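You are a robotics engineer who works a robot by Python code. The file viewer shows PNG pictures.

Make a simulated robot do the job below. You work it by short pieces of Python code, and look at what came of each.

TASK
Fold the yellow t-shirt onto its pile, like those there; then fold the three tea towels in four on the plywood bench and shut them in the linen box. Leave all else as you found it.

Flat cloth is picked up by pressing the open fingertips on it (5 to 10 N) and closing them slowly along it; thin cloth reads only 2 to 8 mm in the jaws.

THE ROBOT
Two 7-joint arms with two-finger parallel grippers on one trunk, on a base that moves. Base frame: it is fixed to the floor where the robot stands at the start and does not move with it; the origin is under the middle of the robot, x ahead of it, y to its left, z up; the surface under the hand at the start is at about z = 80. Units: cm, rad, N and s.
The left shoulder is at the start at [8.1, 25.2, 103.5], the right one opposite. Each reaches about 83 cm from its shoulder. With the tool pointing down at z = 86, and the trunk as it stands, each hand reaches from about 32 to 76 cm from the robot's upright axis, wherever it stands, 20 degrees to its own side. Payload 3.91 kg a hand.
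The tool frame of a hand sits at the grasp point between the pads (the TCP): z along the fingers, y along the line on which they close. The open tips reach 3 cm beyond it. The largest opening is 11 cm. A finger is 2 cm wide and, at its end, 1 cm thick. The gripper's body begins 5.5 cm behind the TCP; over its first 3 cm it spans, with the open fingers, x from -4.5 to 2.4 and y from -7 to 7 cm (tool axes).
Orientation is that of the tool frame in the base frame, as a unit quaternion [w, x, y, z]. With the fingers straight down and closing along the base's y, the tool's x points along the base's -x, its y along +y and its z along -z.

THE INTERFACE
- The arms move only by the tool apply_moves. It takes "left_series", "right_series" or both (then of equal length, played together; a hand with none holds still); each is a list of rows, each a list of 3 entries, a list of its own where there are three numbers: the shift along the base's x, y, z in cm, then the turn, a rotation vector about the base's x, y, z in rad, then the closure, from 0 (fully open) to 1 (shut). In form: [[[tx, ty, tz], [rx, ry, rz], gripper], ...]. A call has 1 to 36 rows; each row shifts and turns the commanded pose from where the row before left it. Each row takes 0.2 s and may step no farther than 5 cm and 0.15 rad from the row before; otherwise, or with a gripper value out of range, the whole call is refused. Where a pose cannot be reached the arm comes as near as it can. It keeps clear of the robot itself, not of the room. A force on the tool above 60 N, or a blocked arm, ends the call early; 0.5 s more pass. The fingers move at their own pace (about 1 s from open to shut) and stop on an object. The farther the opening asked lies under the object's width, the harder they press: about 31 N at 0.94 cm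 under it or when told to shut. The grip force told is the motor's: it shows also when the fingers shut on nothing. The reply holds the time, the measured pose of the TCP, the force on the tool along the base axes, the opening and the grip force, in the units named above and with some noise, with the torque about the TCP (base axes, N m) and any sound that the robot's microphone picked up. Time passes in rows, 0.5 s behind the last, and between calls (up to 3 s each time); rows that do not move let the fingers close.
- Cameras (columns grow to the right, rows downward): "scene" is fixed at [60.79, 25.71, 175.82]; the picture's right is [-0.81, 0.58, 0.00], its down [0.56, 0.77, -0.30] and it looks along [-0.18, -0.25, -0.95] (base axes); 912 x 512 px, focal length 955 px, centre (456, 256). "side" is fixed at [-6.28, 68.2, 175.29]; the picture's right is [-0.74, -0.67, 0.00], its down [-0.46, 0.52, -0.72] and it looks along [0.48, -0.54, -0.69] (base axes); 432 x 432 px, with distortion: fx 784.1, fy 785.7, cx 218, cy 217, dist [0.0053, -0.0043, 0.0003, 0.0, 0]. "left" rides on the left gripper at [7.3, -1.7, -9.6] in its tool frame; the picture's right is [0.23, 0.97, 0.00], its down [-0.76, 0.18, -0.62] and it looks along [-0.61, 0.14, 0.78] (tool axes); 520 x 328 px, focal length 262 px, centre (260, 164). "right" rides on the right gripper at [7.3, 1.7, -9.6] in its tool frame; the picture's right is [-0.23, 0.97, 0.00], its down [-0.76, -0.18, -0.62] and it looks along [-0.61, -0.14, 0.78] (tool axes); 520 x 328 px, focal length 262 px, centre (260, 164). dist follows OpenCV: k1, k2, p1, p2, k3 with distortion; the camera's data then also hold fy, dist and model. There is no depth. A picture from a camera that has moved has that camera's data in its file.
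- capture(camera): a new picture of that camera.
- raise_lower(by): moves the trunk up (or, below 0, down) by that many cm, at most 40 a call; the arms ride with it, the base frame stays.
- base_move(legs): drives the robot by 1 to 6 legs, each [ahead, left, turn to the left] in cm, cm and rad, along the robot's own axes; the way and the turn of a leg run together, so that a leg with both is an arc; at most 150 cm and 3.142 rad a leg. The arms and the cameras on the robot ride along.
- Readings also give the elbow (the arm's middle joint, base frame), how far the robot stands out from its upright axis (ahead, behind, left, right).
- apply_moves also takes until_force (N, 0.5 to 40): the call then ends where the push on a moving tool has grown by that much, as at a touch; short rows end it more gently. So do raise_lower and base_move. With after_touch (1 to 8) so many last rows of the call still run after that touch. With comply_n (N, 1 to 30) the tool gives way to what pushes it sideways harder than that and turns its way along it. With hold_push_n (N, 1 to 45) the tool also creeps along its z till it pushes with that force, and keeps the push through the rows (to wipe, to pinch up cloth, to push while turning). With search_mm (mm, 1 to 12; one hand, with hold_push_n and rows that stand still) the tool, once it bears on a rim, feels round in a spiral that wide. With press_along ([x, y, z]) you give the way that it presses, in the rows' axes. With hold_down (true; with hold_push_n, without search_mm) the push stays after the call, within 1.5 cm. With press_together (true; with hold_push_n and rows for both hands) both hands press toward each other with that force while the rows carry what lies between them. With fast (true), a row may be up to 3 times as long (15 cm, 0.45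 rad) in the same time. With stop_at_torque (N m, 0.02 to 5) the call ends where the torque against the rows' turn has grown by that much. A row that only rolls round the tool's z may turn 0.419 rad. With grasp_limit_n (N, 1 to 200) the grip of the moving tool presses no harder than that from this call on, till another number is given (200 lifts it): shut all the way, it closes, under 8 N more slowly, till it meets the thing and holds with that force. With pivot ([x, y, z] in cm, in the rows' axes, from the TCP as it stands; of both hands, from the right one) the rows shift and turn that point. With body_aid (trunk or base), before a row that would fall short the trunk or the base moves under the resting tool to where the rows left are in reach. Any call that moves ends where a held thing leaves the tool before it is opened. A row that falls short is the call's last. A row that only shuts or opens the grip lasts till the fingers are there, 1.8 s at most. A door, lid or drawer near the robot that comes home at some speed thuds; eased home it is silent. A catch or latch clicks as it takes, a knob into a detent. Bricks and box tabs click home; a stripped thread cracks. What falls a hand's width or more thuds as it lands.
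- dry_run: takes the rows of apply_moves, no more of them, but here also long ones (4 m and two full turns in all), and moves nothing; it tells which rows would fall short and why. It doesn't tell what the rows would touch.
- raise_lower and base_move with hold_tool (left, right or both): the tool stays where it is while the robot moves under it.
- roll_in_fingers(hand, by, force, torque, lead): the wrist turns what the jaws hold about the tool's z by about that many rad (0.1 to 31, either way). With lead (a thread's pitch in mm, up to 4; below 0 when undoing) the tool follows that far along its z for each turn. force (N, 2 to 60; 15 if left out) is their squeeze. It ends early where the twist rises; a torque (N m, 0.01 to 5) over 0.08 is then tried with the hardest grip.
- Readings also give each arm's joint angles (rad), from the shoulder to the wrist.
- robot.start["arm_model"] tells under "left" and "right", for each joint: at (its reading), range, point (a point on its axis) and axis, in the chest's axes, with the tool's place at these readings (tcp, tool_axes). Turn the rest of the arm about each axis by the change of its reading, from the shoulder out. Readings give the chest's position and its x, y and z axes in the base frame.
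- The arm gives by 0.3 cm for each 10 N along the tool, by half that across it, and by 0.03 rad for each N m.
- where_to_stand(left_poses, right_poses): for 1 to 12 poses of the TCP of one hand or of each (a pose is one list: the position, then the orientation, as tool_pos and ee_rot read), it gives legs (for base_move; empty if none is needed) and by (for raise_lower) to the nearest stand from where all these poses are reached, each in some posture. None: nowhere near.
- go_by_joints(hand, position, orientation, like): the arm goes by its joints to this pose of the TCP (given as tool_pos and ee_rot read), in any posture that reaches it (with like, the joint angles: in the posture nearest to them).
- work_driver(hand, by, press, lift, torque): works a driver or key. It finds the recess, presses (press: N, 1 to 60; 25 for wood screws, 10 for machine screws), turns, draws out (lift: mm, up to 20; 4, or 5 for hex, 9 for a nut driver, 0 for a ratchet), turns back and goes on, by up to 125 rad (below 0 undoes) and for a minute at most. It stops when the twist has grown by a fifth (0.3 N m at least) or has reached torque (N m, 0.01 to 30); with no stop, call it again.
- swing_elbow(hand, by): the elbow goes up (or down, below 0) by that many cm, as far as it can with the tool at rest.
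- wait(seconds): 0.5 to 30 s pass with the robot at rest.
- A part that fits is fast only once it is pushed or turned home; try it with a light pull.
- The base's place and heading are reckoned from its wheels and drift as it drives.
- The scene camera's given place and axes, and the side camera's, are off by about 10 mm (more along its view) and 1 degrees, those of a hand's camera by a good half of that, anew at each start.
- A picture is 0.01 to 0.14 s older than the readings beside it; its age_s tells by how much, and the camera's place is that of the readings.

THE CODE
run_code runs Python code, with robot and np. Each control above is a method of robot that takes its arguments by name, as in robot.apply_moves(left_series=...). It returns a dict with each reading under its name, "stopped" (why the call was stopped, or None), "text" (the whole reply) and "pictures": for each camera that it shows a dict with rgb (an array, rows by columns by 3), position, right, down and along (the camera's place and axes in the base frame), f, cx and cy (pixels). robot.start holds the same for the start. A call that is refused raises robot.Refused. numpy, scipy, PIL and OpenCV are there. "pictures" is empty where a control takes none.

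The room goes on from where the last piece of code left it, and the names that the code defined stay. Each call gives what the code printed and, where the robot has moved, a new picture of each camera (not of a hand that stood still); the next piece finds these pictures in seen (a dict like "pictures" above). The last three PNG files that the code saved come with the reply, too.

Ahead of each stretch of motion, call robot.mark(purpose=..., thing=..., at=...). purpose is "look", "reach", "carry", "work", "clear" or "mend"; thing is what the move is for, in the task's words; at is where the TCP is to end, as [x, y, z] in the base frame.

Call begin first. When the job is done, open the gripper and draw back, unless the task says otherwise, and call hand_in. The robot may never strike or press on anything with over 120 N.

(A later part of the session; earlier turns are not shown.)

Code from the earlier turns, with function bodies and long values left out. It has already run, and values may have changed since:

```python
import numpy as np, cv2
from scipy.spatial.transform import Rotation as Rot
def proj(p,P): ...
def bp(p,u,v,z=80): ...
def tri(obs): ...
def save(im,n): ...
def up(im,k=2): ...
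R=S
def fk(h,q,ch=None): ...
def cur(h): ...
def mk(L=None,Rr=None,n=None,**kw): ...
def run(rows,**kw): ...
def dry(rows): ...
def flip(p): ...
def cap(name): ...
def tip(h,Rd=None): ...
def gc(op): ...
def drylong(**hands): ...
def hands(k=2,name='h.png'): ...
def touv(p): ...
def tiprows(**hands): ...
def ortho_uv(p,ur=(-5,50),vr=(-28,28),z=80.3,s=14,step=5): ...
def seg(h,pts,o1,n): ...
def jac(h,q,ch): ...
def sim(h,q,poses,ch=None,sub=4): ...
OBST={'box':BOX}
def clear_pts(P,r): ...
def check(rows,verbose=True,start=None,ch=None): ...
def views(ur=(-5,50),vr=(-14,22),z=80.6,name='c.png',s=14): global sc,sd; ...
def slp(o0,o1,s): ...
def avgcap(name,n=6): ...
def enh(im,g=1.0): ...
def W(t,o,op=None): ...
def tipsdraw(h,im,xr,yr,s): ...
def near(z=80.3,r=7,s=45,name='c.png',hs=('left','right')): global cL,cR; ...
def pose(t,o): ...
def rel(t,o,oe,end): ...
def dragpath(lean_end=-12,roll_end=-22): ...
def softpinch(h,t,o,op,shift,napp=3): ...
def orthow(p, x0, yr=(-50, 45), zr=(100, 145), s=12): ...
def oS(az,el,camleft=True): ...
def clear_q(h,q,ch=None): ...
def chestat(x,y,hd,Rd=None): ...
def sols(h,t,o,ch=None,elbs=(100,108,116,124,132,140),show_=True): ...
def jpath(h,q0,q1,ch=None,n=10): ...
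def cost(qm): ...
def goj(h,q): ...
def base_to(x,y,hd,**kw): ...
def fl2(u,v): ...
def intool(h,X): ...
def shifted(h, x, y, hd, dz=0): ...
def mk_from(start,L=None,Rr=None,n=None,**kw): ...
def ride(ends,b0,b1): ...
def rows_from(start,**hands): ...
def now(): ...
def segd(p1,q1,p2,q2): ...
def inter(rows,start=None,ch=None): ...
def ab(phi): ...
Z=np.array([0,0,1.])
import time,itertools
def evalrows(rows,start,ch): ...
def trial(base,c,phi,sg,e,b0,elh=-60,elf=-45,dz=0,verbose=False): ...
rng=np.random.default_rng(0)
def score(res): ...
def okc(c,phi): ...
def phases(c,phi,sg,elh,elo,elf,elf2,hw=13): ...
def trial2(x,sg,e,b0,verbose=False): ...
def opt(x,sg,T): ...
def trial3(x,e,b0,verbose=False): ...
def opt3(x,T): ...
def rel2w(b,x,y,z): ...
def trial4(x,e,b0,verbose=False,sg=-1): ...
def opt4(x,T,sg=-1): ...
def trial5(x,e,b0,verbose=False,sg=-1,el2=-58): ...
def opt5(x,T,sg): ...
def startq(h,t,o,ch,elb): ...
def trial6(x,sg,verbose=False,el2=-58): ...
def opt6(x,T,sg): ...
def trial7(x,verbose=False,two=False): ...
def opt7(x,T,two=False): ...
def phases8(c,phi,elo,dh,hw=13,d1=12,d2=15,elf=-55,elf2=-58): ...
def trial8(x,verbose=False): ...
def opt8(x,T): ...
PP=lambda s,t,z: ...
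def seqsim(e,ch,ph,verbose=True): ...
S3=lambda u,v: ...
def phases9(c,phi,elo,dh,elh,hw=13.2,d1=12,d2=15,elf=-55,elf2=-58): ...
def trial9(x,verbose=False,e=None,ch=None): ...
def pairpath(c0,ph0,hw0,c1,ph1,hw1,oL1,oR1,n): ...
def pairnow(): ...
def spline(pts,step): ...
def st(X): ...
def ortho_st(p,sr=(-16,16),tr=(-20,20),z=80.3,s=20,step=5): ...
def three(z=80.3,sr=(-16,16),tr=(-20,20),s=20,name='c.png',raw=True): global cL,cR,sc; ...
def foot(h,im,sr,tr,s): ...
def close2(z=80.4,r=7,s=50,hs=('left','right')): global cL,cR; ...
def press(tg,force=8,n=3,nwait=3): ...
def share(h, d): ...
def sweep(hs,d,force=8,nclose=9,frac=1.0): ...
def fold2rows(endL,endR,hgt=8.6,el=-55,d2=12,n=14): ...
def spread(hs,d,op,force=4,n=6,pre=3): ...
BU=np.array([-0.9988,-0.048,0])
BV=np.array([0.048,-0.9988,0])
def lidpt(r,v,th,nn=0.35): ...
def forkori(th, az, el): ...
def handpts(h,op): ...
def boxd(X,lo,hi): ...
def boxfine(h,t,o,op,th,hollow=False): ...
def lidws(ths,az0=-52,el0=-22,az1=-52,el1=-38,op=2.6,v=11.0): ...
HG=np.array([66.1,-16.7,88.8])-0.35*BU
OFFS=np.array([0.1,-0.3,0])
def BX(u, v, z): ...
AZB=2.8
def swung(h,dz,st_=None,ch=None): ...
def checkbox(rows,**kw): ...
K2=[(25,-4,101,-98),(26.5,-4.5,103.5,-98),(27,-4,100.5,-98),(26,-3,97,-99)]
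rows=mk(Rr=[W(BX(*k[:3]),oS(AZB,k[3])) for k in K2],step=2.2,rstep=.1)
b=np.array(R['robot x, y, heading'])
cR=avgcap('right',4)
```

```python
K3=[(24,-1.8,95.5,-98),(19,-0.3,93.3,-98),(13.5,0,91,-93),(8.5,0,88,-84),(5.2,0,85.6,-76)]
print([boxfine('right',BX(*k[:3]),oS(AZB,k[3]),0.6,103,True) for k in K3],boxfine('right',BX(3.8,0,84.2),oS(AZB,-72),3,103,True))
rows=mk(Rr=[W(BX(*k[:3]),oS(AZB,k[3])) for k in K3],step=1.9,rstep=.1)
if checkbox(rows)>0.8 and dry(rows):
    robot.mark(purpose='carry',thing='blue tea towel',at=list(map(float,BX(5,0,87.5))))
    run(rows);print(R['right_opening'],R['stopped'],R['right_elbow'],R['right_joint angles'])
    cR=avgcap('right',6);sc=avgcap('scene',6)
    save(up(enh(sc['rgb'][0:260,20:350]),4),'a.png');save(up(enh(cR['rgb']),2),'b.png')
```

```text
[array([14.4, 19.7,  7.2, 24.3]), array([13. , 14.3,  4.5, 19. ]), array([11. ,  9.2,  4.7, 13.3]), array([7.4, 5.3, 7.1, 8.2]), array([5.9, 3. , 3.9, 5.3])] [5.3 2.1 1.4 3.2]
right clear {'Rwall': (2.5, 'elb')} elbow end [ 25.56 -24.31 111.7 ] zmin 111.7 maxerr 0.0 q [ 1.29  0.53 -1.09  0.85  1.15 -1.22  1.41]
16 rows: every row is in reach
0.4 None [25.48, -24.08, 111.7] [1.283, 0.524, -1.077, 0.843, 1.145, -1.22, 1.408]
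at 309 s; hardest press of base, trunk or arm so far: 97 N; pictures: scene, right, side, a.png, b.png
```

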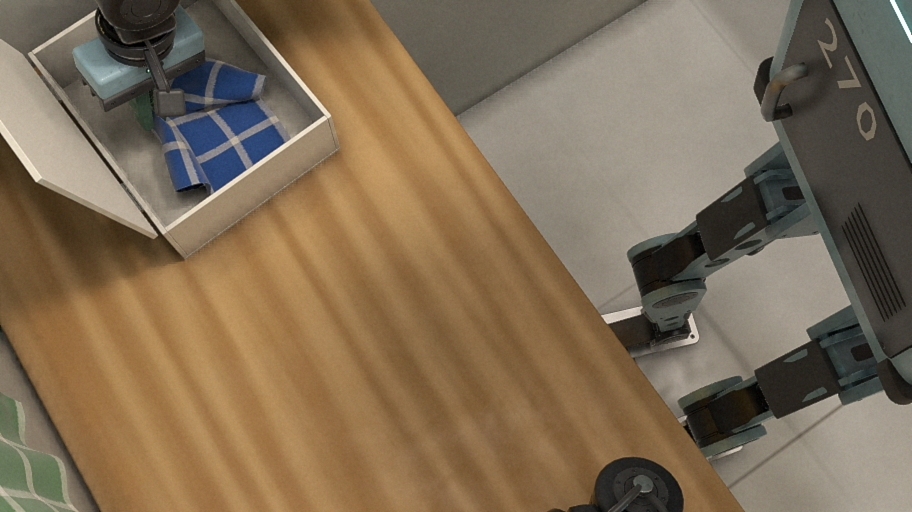

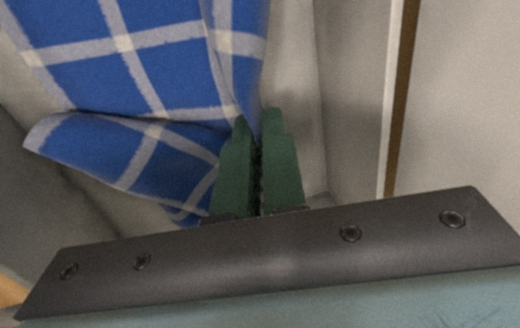

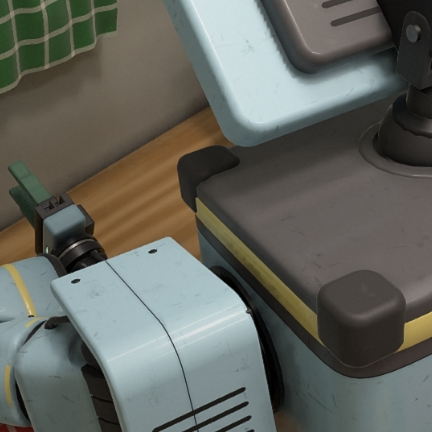

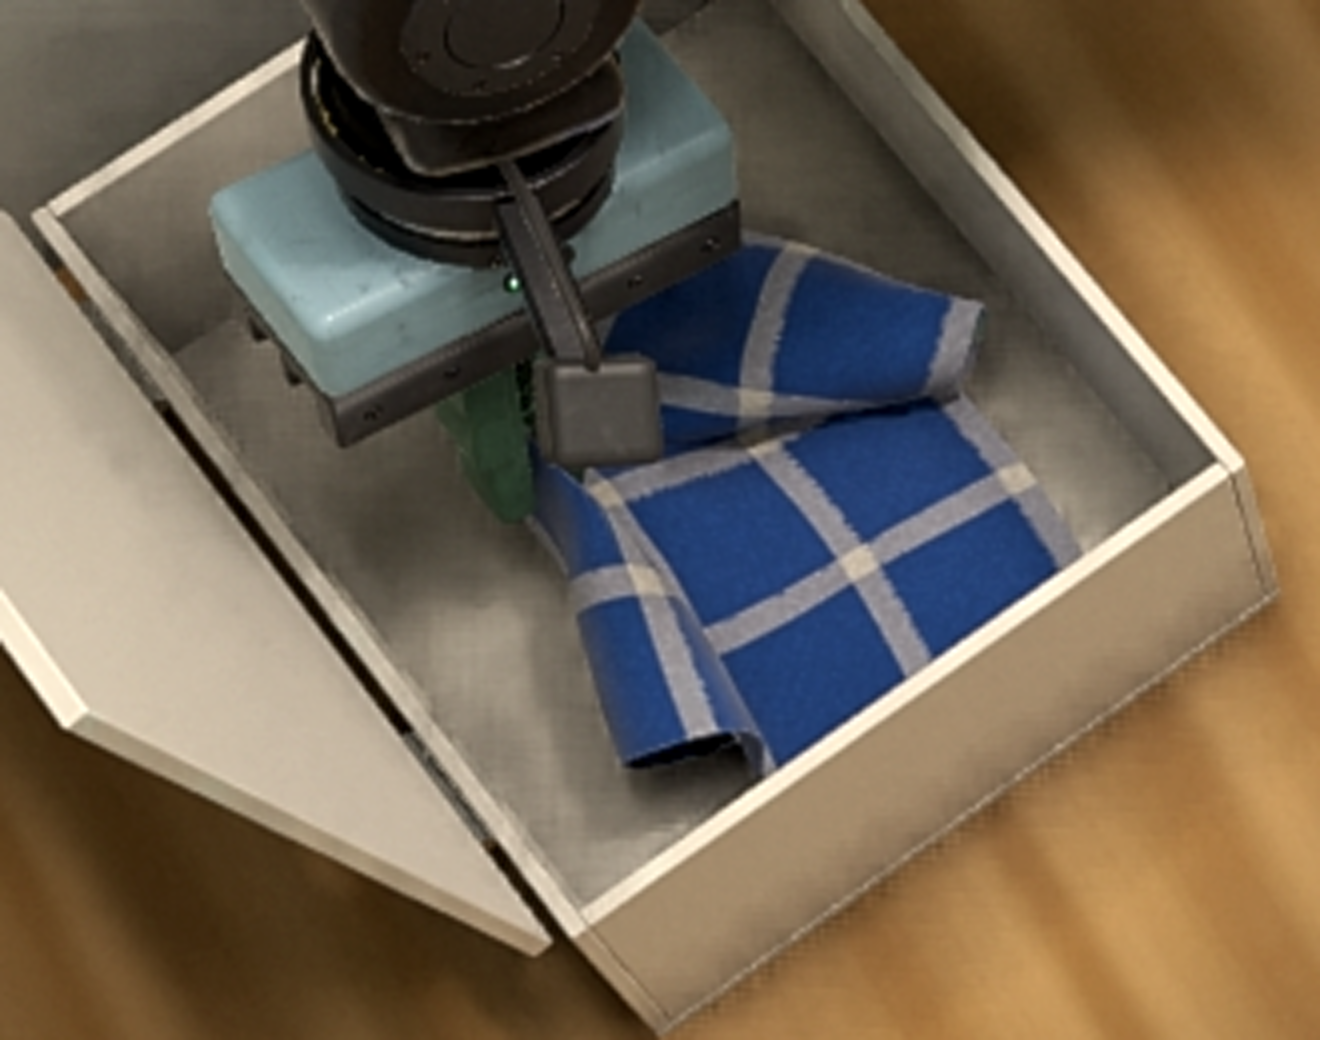

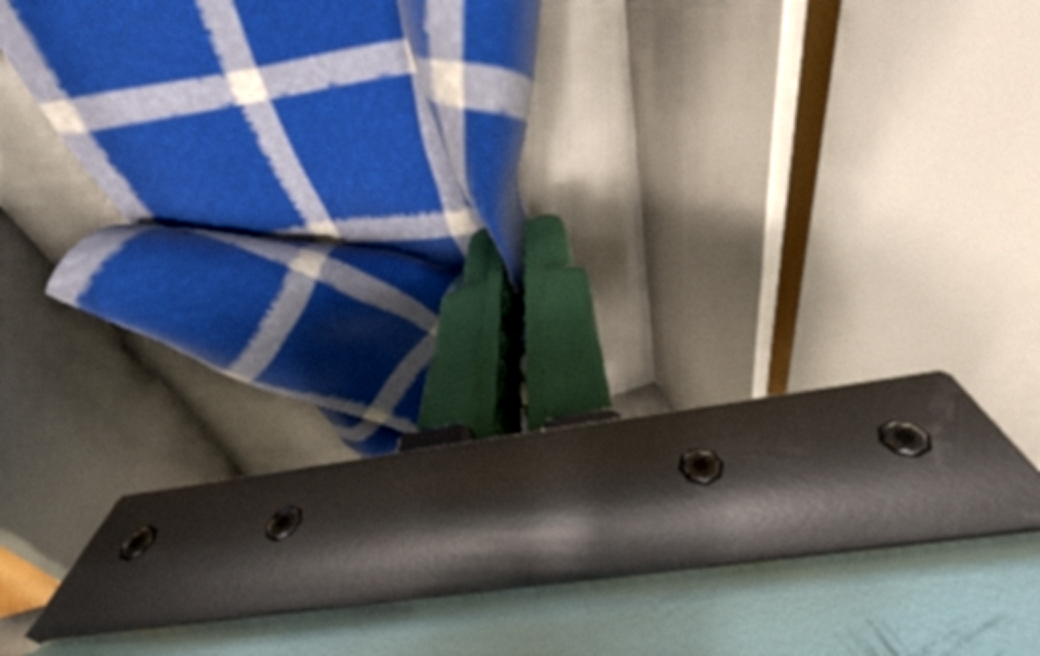

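```python
o=oS(AZB,-73)
ws=[(BX(4.3,0.3,84.5),oS(AZB,-74),1),(BX(3.9,0.5,83.4),o,1),(BX(3.9,0.5,83.4),o,gc(1.8)),(BX(4.2,0.5,84.3),o,gc(3.2)),(BX(5.2,0.5,87),o,gc(3.2)),(BX(7,0,90.5),oS(AZB,-75),gc(3.2)),(BX(9,-0.5,93.5),oS(AZB,-80),gc(3.2))]
print([boxfine('right',w[0],w[1],3.2,103,True) for w in ws])
rows=tiprows(right=ws)
if checkbox(rows)>0.8 and dry(rows):
    robot.mark(purpose='clear',thing='blue tea towel',at=list(map(float,BX(9,0,96.5))))
    run(rows);print(R['stopped'],R['right_elbow'])
    cR=avgcap('right',6);sc=avgcap('scene',6)
    save(up(enh(sc['rgb'][0:260,20:350]),4),'a.png');save(up(enh(cR['rgb']),2),'b.png')
```

```text
[array([5.6, 2.2, 1.8, 3.5]), array([4.5, 1.8, 1.4, 3.3]), array([4.5, 1.8, 1.4, 3.3]), array([5.4, 2.3, 1.7, 3.4]), array([6.2, 3.9, 2.7, 4.1]), array([8.6, 6. , 5.1, 5.9]), array([12. ,  7.7,  8.2,  8.5])]
right clear {} elbow end [ 22.39 -27.85 114.4 ] zmin 111.0 maxerr 0.0 q [ 1.34  0.68 -1.07  1.15  1.18 -1.46  1.55]
7 rows: every row is in reach
None [22.3, -28.02, 114.4]
at 311 s; hardest press of base, trunk or arm so far: 97 N; pictures: scene, right, side, a.png, b.png
```

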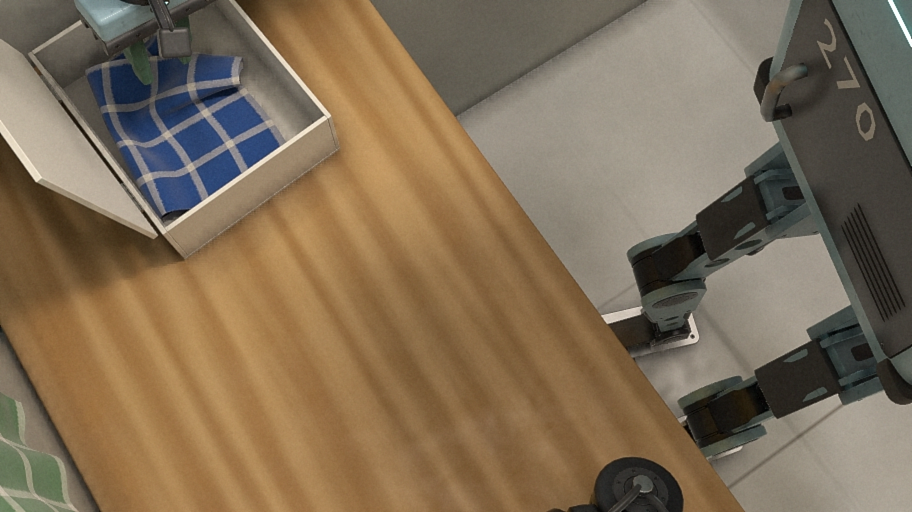

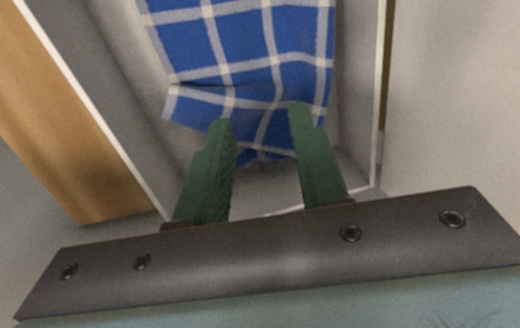

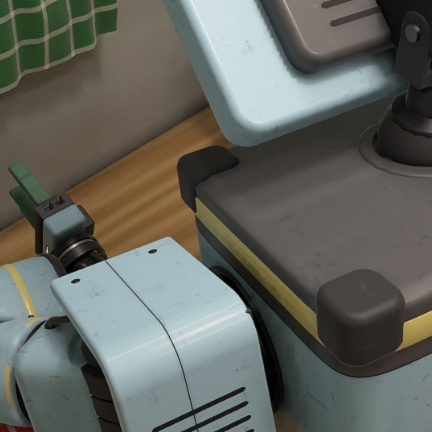

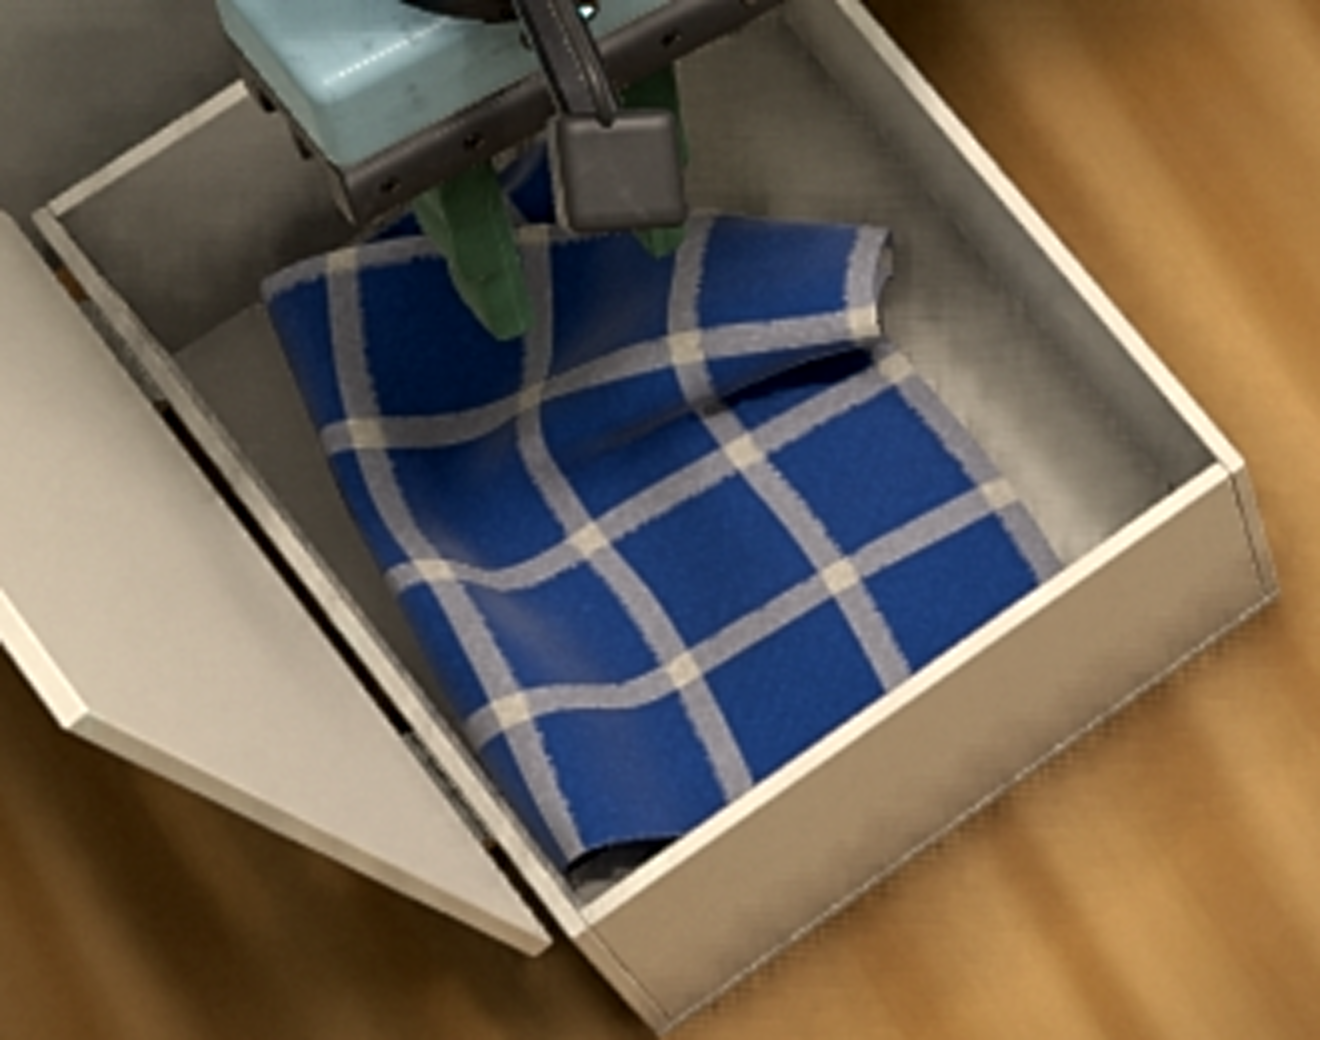

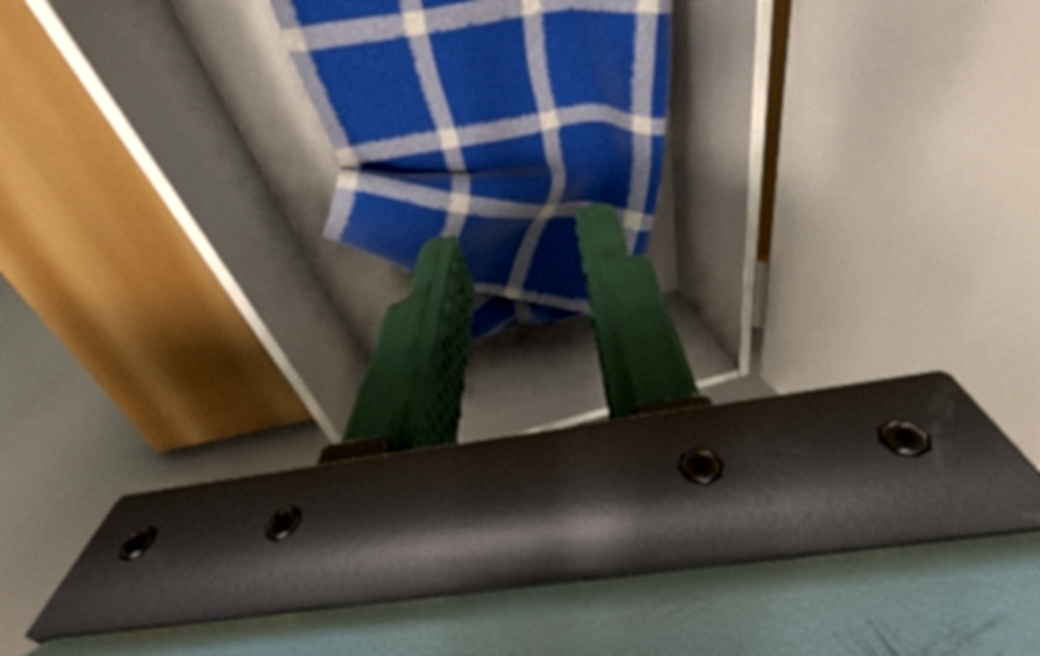

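```python
def uv_(X):
    d=np.array(X)-HG;return np.round([d@BU-1.05,d@BV-12.8,X[2]],1)
def ortho_box(p,z,s=30,off=(0,0,0)):
    us=np.arange(-3,23,1/s);vs=np.arange(-15,15,1/s);U,V=np.meshgrid(us,vs,indexing='ij')
    X=HG+BU*(1.05+U[...,None])+BV*(12.8+V[...,None])-np.array(off);X[...,2]=z;uv,d=proj(p,X);uv[d<=0]=-10
    im=enh(cv2.remap(np.ascontiguousarray(p['rgb']),uv[...,0].astype('f4'),uv[...,1].astype('f4'),cv2.INTER_LINEAR));ov=im.copy()
    for u in range(0,21,5): cv2.line(ov,(0,int((u+3)*s)),(im.shape[1],int((u+3)*s)),(0,255,255),1)
    for v in range(-10,11,5): cv2.line(ov,(int((v+15)*s),0),(int((v+15)*s),im.shape[0]),(0,255,255),1)
    cv2.rectangle(ov,(int((15-12.1)*s),3*s),(int((15+12.1)*s),int(21.9*s)),(255,0,0),2)
    im=cv2.addWeighted(ov,0.35,im,0.65,0)
    for u in range(0,21,5): cv2.putText(im,str(u),(2,int((u+3)*s)-2),0,0.5,(0,255,255),1)
    for v in range(-10,11,5): cv2.putText(im,str(v),(int((v+15)*s)+2,14),0,0.5,(0,255,255),1)
    return im
save(np.hstack([ortho_box(sc,81.4,off=OFFS),ortho_box(cR,81.8)]),'c.png')
S4=lambda u,v:(20+(u-1.5)/4,(v-1.5)/4)
for n,a,b in[('tail corner',(888,232),(325,237)),('crossing',(862,320),(345,182)),('hump2',(685,347),(457,205)),('spineR',(345,260),None),('flat',(742,452),(447,138)),('spine mid',(435,570),(645,122)),('lower',(520,170),(478,337))]:
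    if b: X,r_=tri([(sc,*S4(*a)),(cR,b[0]/2,b[1]/2)]);print(n,uv_(X),r_)
```

```text
tail corner [17.3  1.6 82.8] [0.14, 0.14]
crossing [15.1 -0.8 83.9] [0.15, 0.15]
hump2 [11.   2.1 82.7] [0.13, 0.13]
flat [10.6 -0.4 80.8] [0.12, 0.12]
spine mid [ 1.9  0.7 82.9] [0.05, 0.05]
lower [  9.   -8.  107.3] [0.8, 0.8]
at 311 s; hardest press of base, trunk or arm so far: 97 N; pictures: c.png
```

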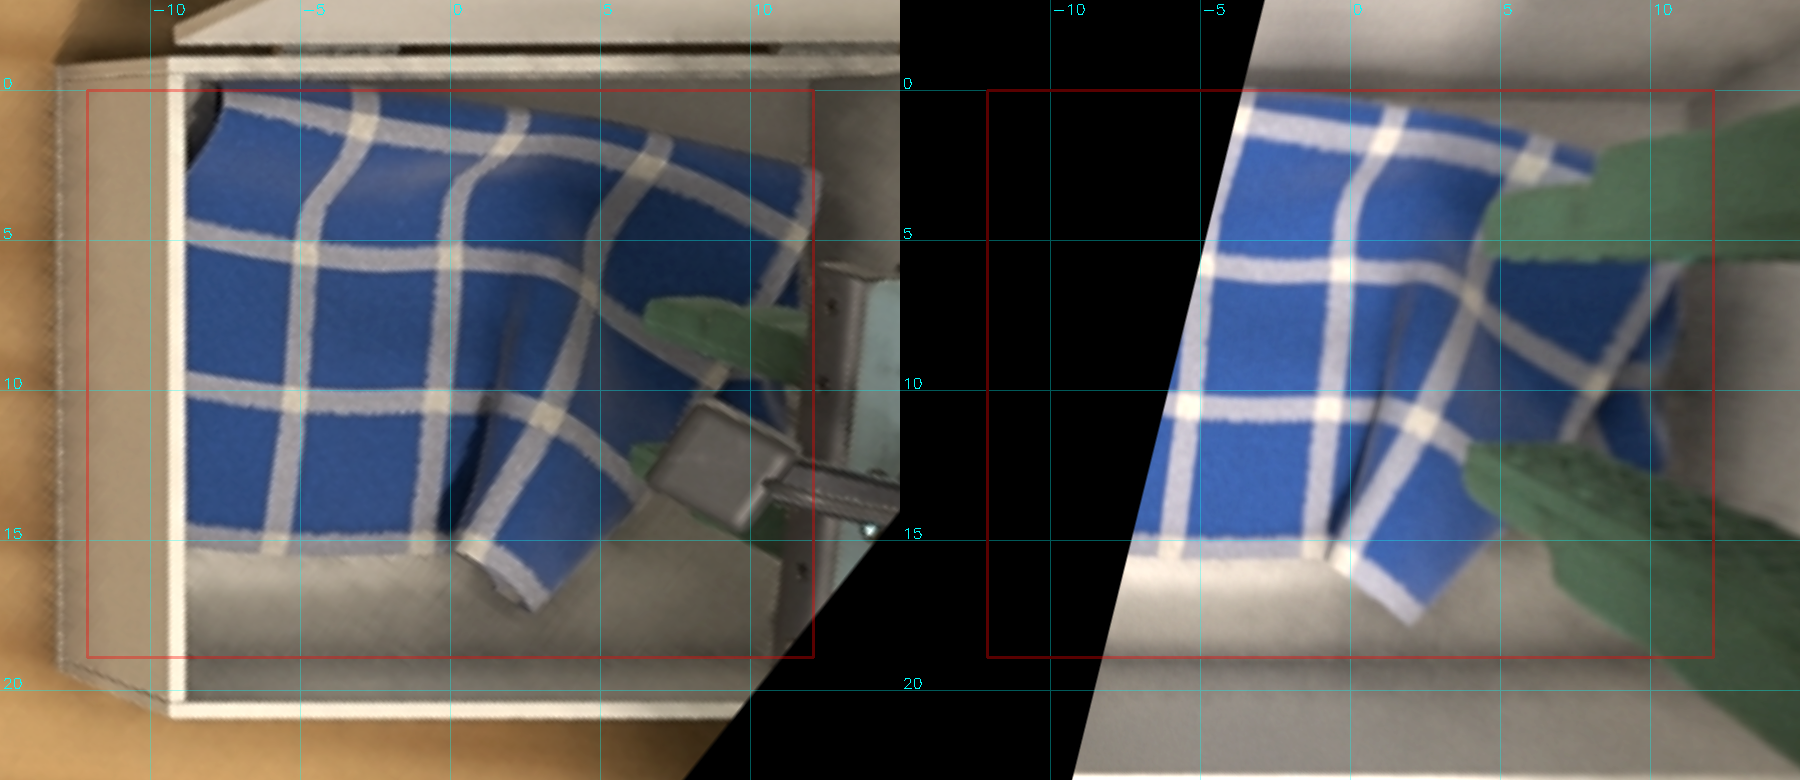

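```python
oSm=oS(AZB-90,-88,False)
rows=mk(Rr=[W(BX(12,-2.2,88),slp(cur('right')[1],oSm,.85),0.8),W(BX(13,-2.4,83),oSm,0.3)],step=2.5,rstep=.14)
print(boxfine('right',BX(13,-2.4,81),oSm,0.3,103,True),boxfine('right',BX(13,2.9,81),oSm,10.8,103,True))
if checkbox(rows)>0.8 and dry(rows):
    robot.mark(purpose='mend',thing='blue tea towel',at=list(map(float,BX(13,2.9,84.3))))
    run(rows);print(R['stopped'],R['right_elbow'])
    spread(['right'],BV,10.6,force=5,n=12,pre=6);print(R['stopped'],uv_(tip('right')),R['right_force'],R['right_opening'])
    cR=avgcap('right',6);save(up(enh(flip(cR)),2),'b.png')
    o=cur('right')[1];t0=tip('right');run(tiprows(right=[(t0+Z*z-BV*z*0.25,o) for z in(1.5,4.5,8.5,12)]))
    cR=avgcap('right',6);sc=avgcap('scene',6)
    save(np.hstack([ortho_box(sc,81.4,off=OFFS),ortho_box(cR,81.8)]),'c.png');save(up(enh(flip(cR)),2),'a.png')
```

```text
[ 2.4  9.6  4.9 13.1] [ 2.7  9.6  2.2 13.1]
right clear {} elbow end [ 22.82 -26.61 111.96] zmin 112.0 maxerr 0.0 q [ 1.29  0.64 -1.29  1.09  1.21 -1.37  0.04]
14 rows: every row is in reach
None [22.8, -26.4, 111.81]
None [13.   2.4 81.4] [-0.5, 1.6, 4.7] 10.63
at 319 s; hardest press of base, trunk or arm so far: 97 N; pictures: scene, right, side, b.png, c.png, a.png
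```

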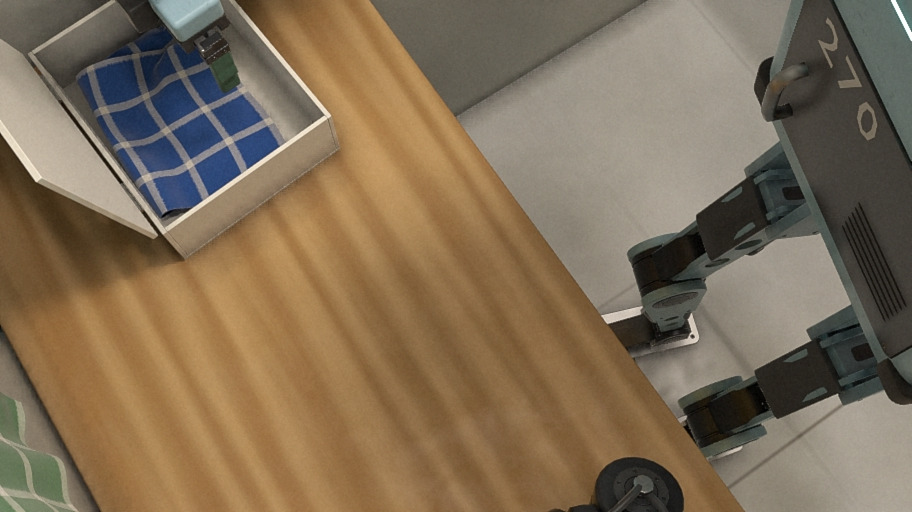

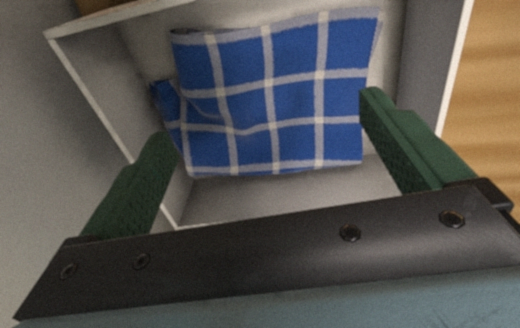

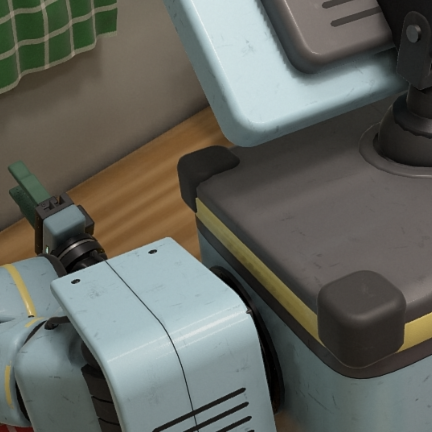

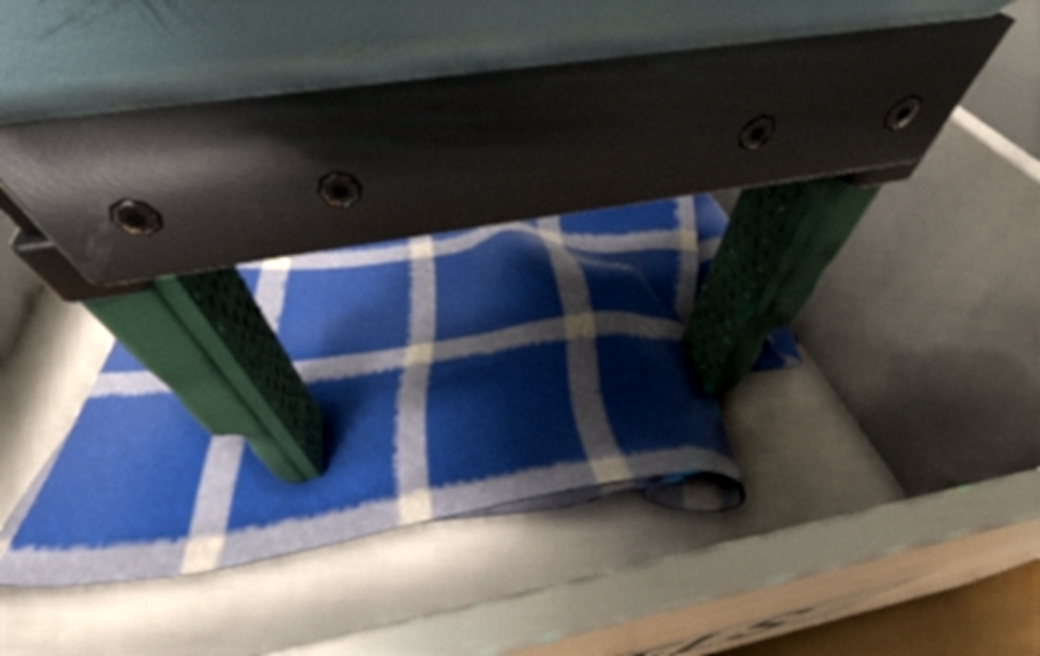

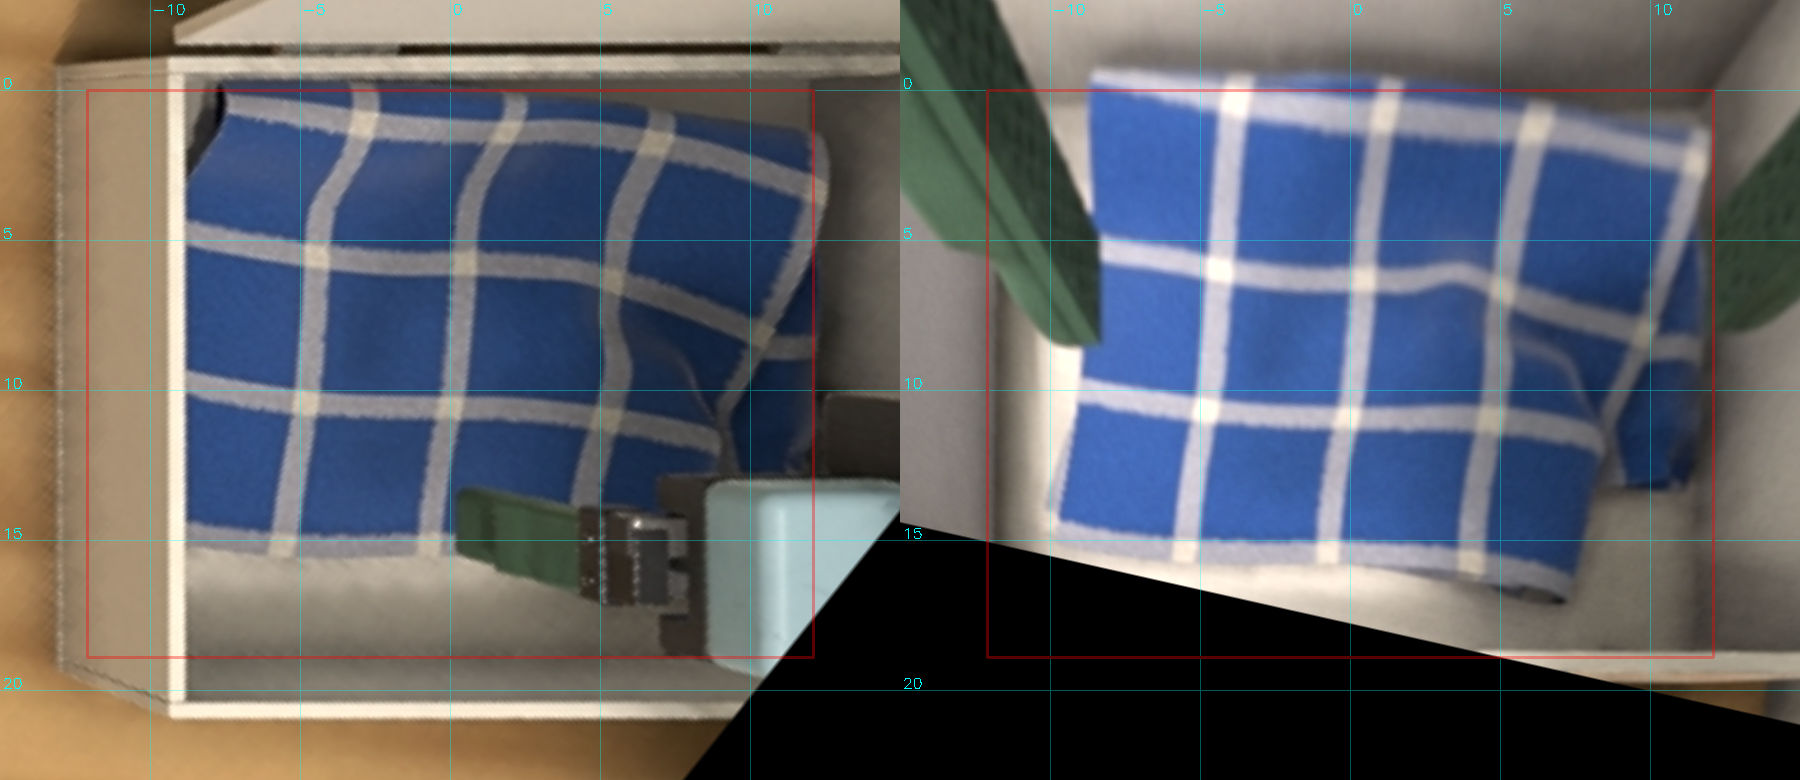

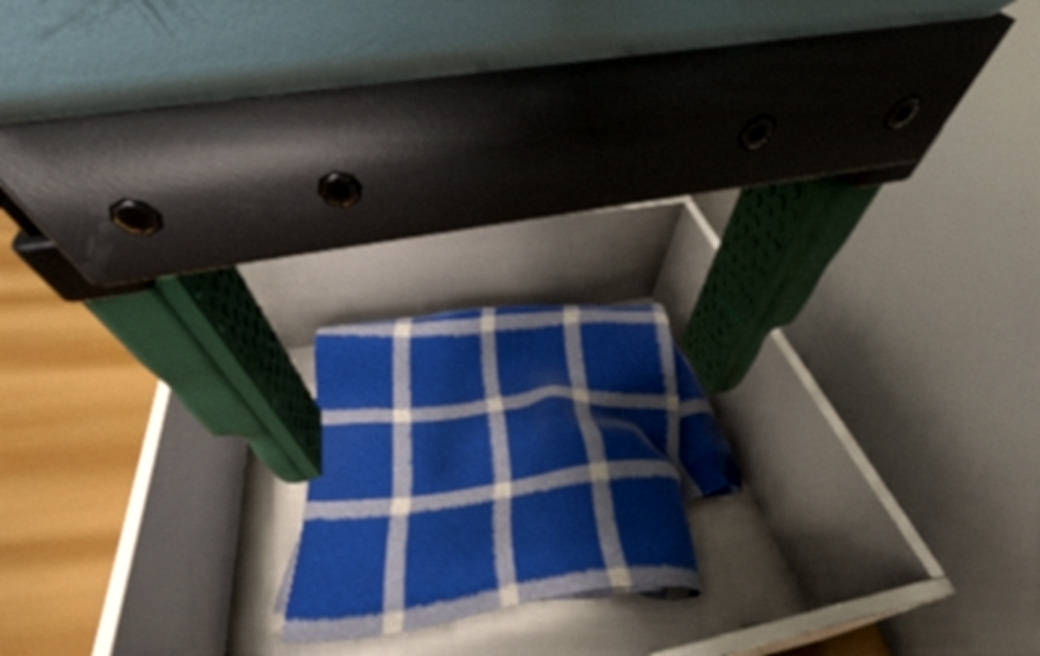

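```python
def oB(h,el,lam): 
    return Rot.from_rotvec(-BU*np.radians(-lam))*oS(AZB,el,h=='left')
print(oB('right',-90,14).as_matrix()[:,2])
def boxpath(h,x):
    elo,lamL,lamR=x;v=-7.8 if h=='left' else 7.3;lam=lamL if h=='left' else lamR
    return [W(BX(u,v,z),oB(h,el,lam)) for u,z,el in((24.5,97,elo),(19,93.5,elo),(13.5,91,elo),(8.5,88,(elo-73)/2),(4,83.6,-73))]
def trialB(x,verbose=False):
    base=x[:3];eL,eR=x[3:5];ch=chestat(*base);e={};er=0
    for h,el in(('left',eL),('right',eR)):
        w=boxpath(h,x[5:8])[0];q,k=startq(h,w[0]+3*w[1].as_matrix()[:,2],w[1],ch,el);er+=k;e[h]=(w[0],w[1],q)
    if verbose: print(er,[np.round(v[2],2) for v in e.values()],[fk(h,v[2],ch)[2][3] for h,v in e.items()])
    r=mk_from(e,L=boxpath('left',x[5:8]),Rr=boxpath('right',x[5:8]),step=4,rstep=.3)
    OB=OBST.pop('box');OL=OBST.pop('lid');m,e=evalrows(r,e,ch);OBST['box']=OB;OBST['lid']=OL
    if verbose: print(m,[np.round(v[2],2) for v in e.values()])
    return min(0,m['clr'][0]-2.5)*0.8+min(0,m['ff']-14.5)*0.5+min(0,m['lim']-0.15)*8-m['err']-er+4*min(0,min(v[2][3] for v in e.values())-0.6)
lo_=np.array([4,6,-.8,100,98,-100,0,12]);hi_=np.array([18,24,-.2,145,145,-60,12,20])
def optg(f,x,sd_,T):
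    x=np.array(x,float);s=f(x);t=time.time()
    while time.time()-t<T and s<-0.03:
        y=np.clip(x+np.array(sd_)*rng.normal(size=len(x))*(rng.random(len(x))<0.4),lo_,hi_);s2=f(y)
        if s2>s: x,s=y,s2
    print(round(s,2),np.round(x,2));f(x,True);return x
xB=optg(trialB,[15,14,-.55,120,108,-80,10,14],[1.5,1.5,.05,4,4,5,2,2],45)
xB2=optg(trialB,[15,14,-.55,125,138,-90,10,14],[1.5,1.5,.05,4,4,5,2,2],45)
```

```text
[ 0.01 -0.24 -0.97]
-2.24 [ 18.    14.05  -0.72 107.54 108.37 -84.67  12.    20.  ]
5.638924225938853e-06 [array([ 1.17, -0.18, -1.12,  1.5 ,  0.68, -1.86,  0.51]), array([ 1.11,  0.6 , -0.89,  1.81,  0.71, -1.87, -1.53])] [array([ 51.25,   7.66, 107.54]), array([ 10.3 , -34.57, 108.37])]
{'err': np.float64(0.0), 'clr': (1.2, 'rcam/Rwall'), 'ff': np.float64(12.1), 'lim': 0.17} [array([ 1.14,  0.04, -1.19,  1.14,  0.54, -1.43,  0.21]), array([ 1.2 ,  0.05, -1.02,  0.78,  0.52, -1.14, -1.7 ])]
-1.87 [  16.96   13.98   -0.67  107.1   133.76 -100.     12.     20.  ]
5.851515112360353e-06 [array([ 1.15, -0.16, -1.  ,  1.41,  0.88, -1.75,  0.35]), array([ 2.14,  0.42, -2.35,  1.6 ,  1.64, -1.24, -1.18])] [array([ 50.93,   9.92, 107.1 ]), array([ 19.54, -34.57, 133.76])]
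{'err': np.float64(0.0), 'clr': (1.6, 'rcam/Rwall'), 'ff': np.float64(12.2), 'lim': 0.22} [array([ 1.16, -0.03, -1.18,  1.04,  0.53, -1.39,  0.14]), array([ 1.66,  0.07, -2.26,  0.81,  1.53, -0.73, -1.36])]
at 319 s; hardest press of base, trunk or arm so far: 97 N; pictures: none, as the robot has not moved
```

```python
names=['R','G','upd','run','dry','check','checkbox','mk','W','mk_from','tiprows','rows_from','spline','pairpath','pairnow','oS','slp','tcp','tip','cur','gc','softpinch','pinch','press','share','sweep','spread','fold2rows','swung','startq','ik','fk','goj','base_to','rel2w','intool','cap','avgcap','bp','tri','proj','fl','u3','flip','up','enh','save','st','uv_','ortho','ortho_st','ortho_box','three','close2','hands','PP','BX','now','ride','chest','chestat','evalrows','inter','boxfine','oB','boxpath','trialB','lidws','lidpt','forkori']
ps=cap('scene'); pd=cap('side'); 
save(ps['rgb'],'a.png'); save(up(pd['rgb'],2),'b.png'); hands()
```

```text
at 319 s; hardest press of base, trunk or arm so far: 97 N; pictures: a.png, b.png, h.png
```

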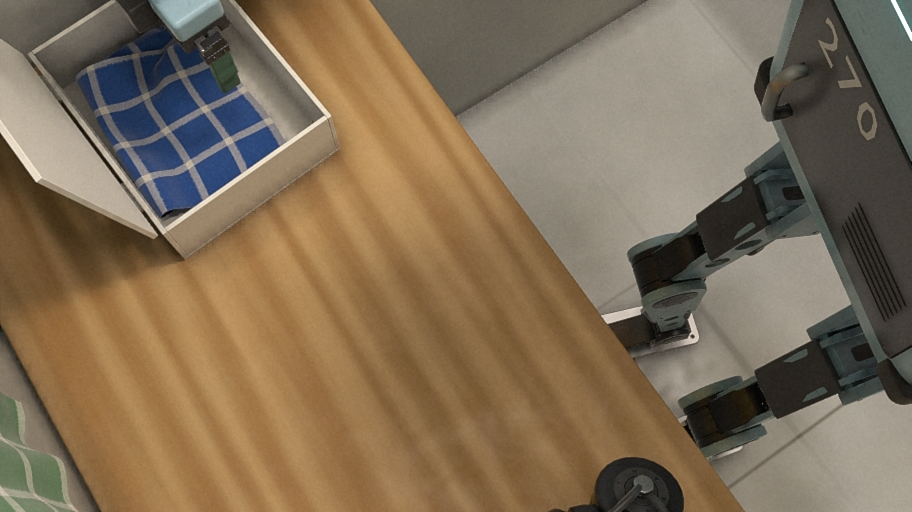

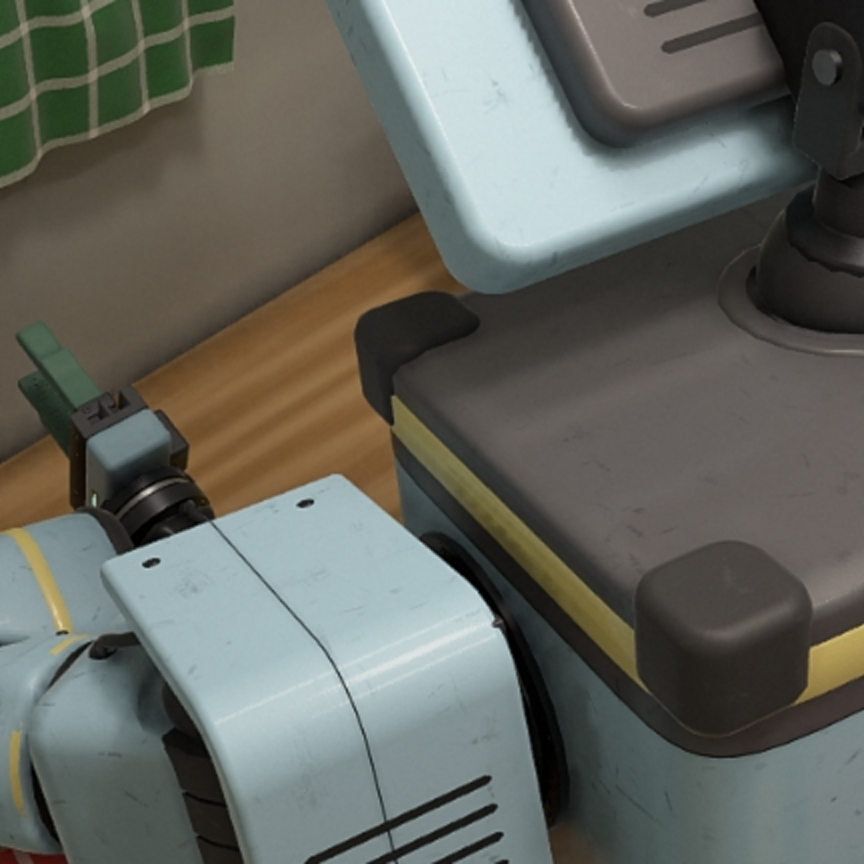

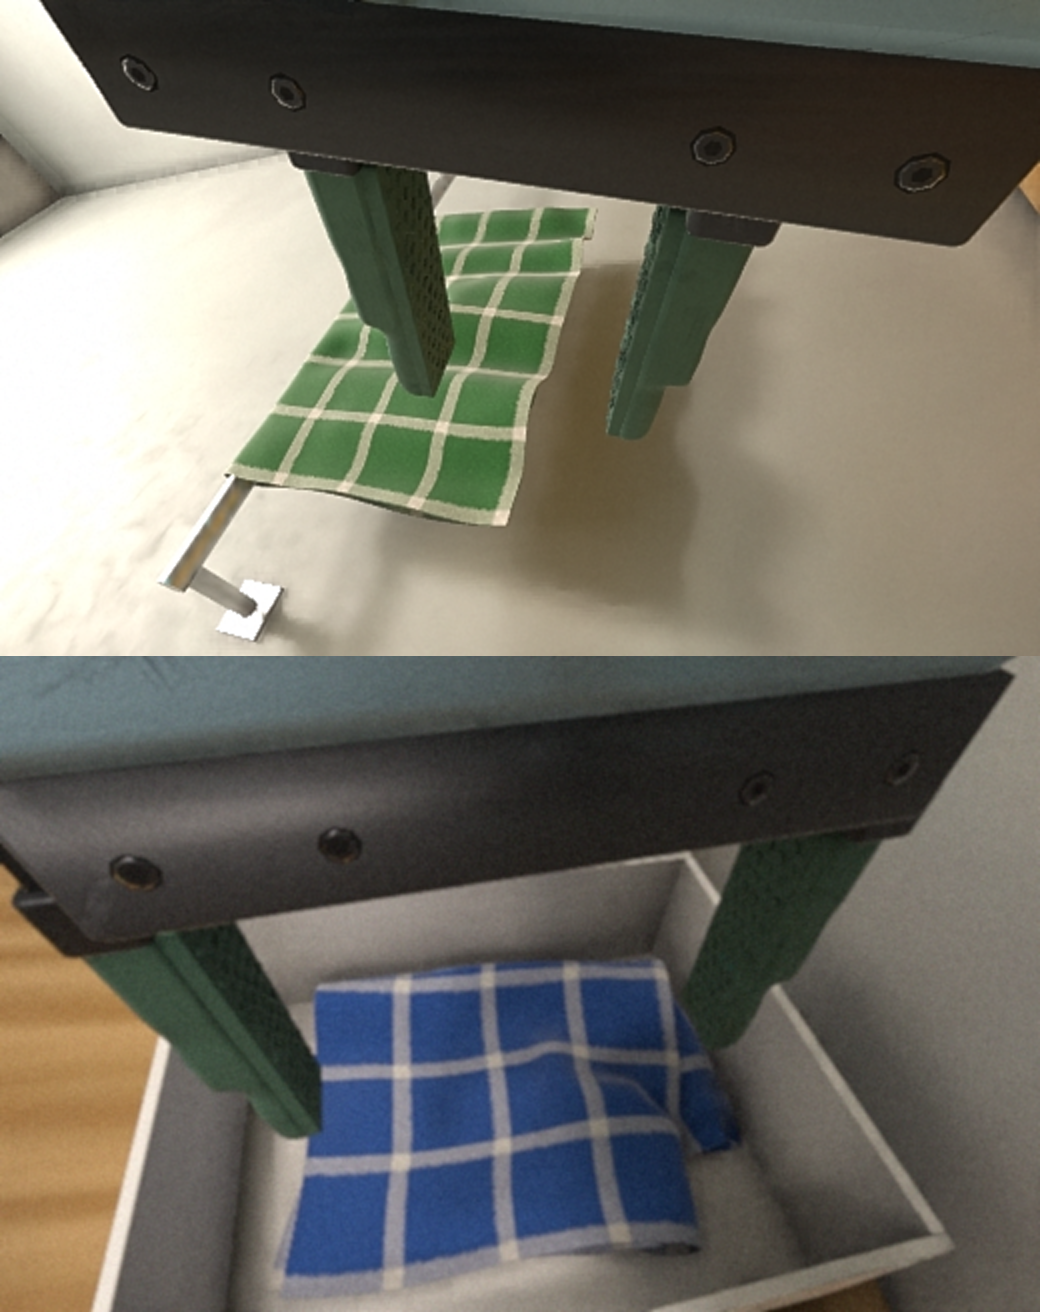

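```python
sc=avgcap('scene',4);cR=avgcap('right',5)
a=ortho_box(sc,81.4,30,OFFS);b=ortho_box(cR,81.4,30)
save(np.hstack([enh(a),enh(b)]),'c.png')
save(up(enh(sc['rgb'][10:260,30:340]),4),'a.png')
```

```text
at 319 s; hardest press of base, trunk or arm so far: 97 N; pictures: c.png, a.png
```

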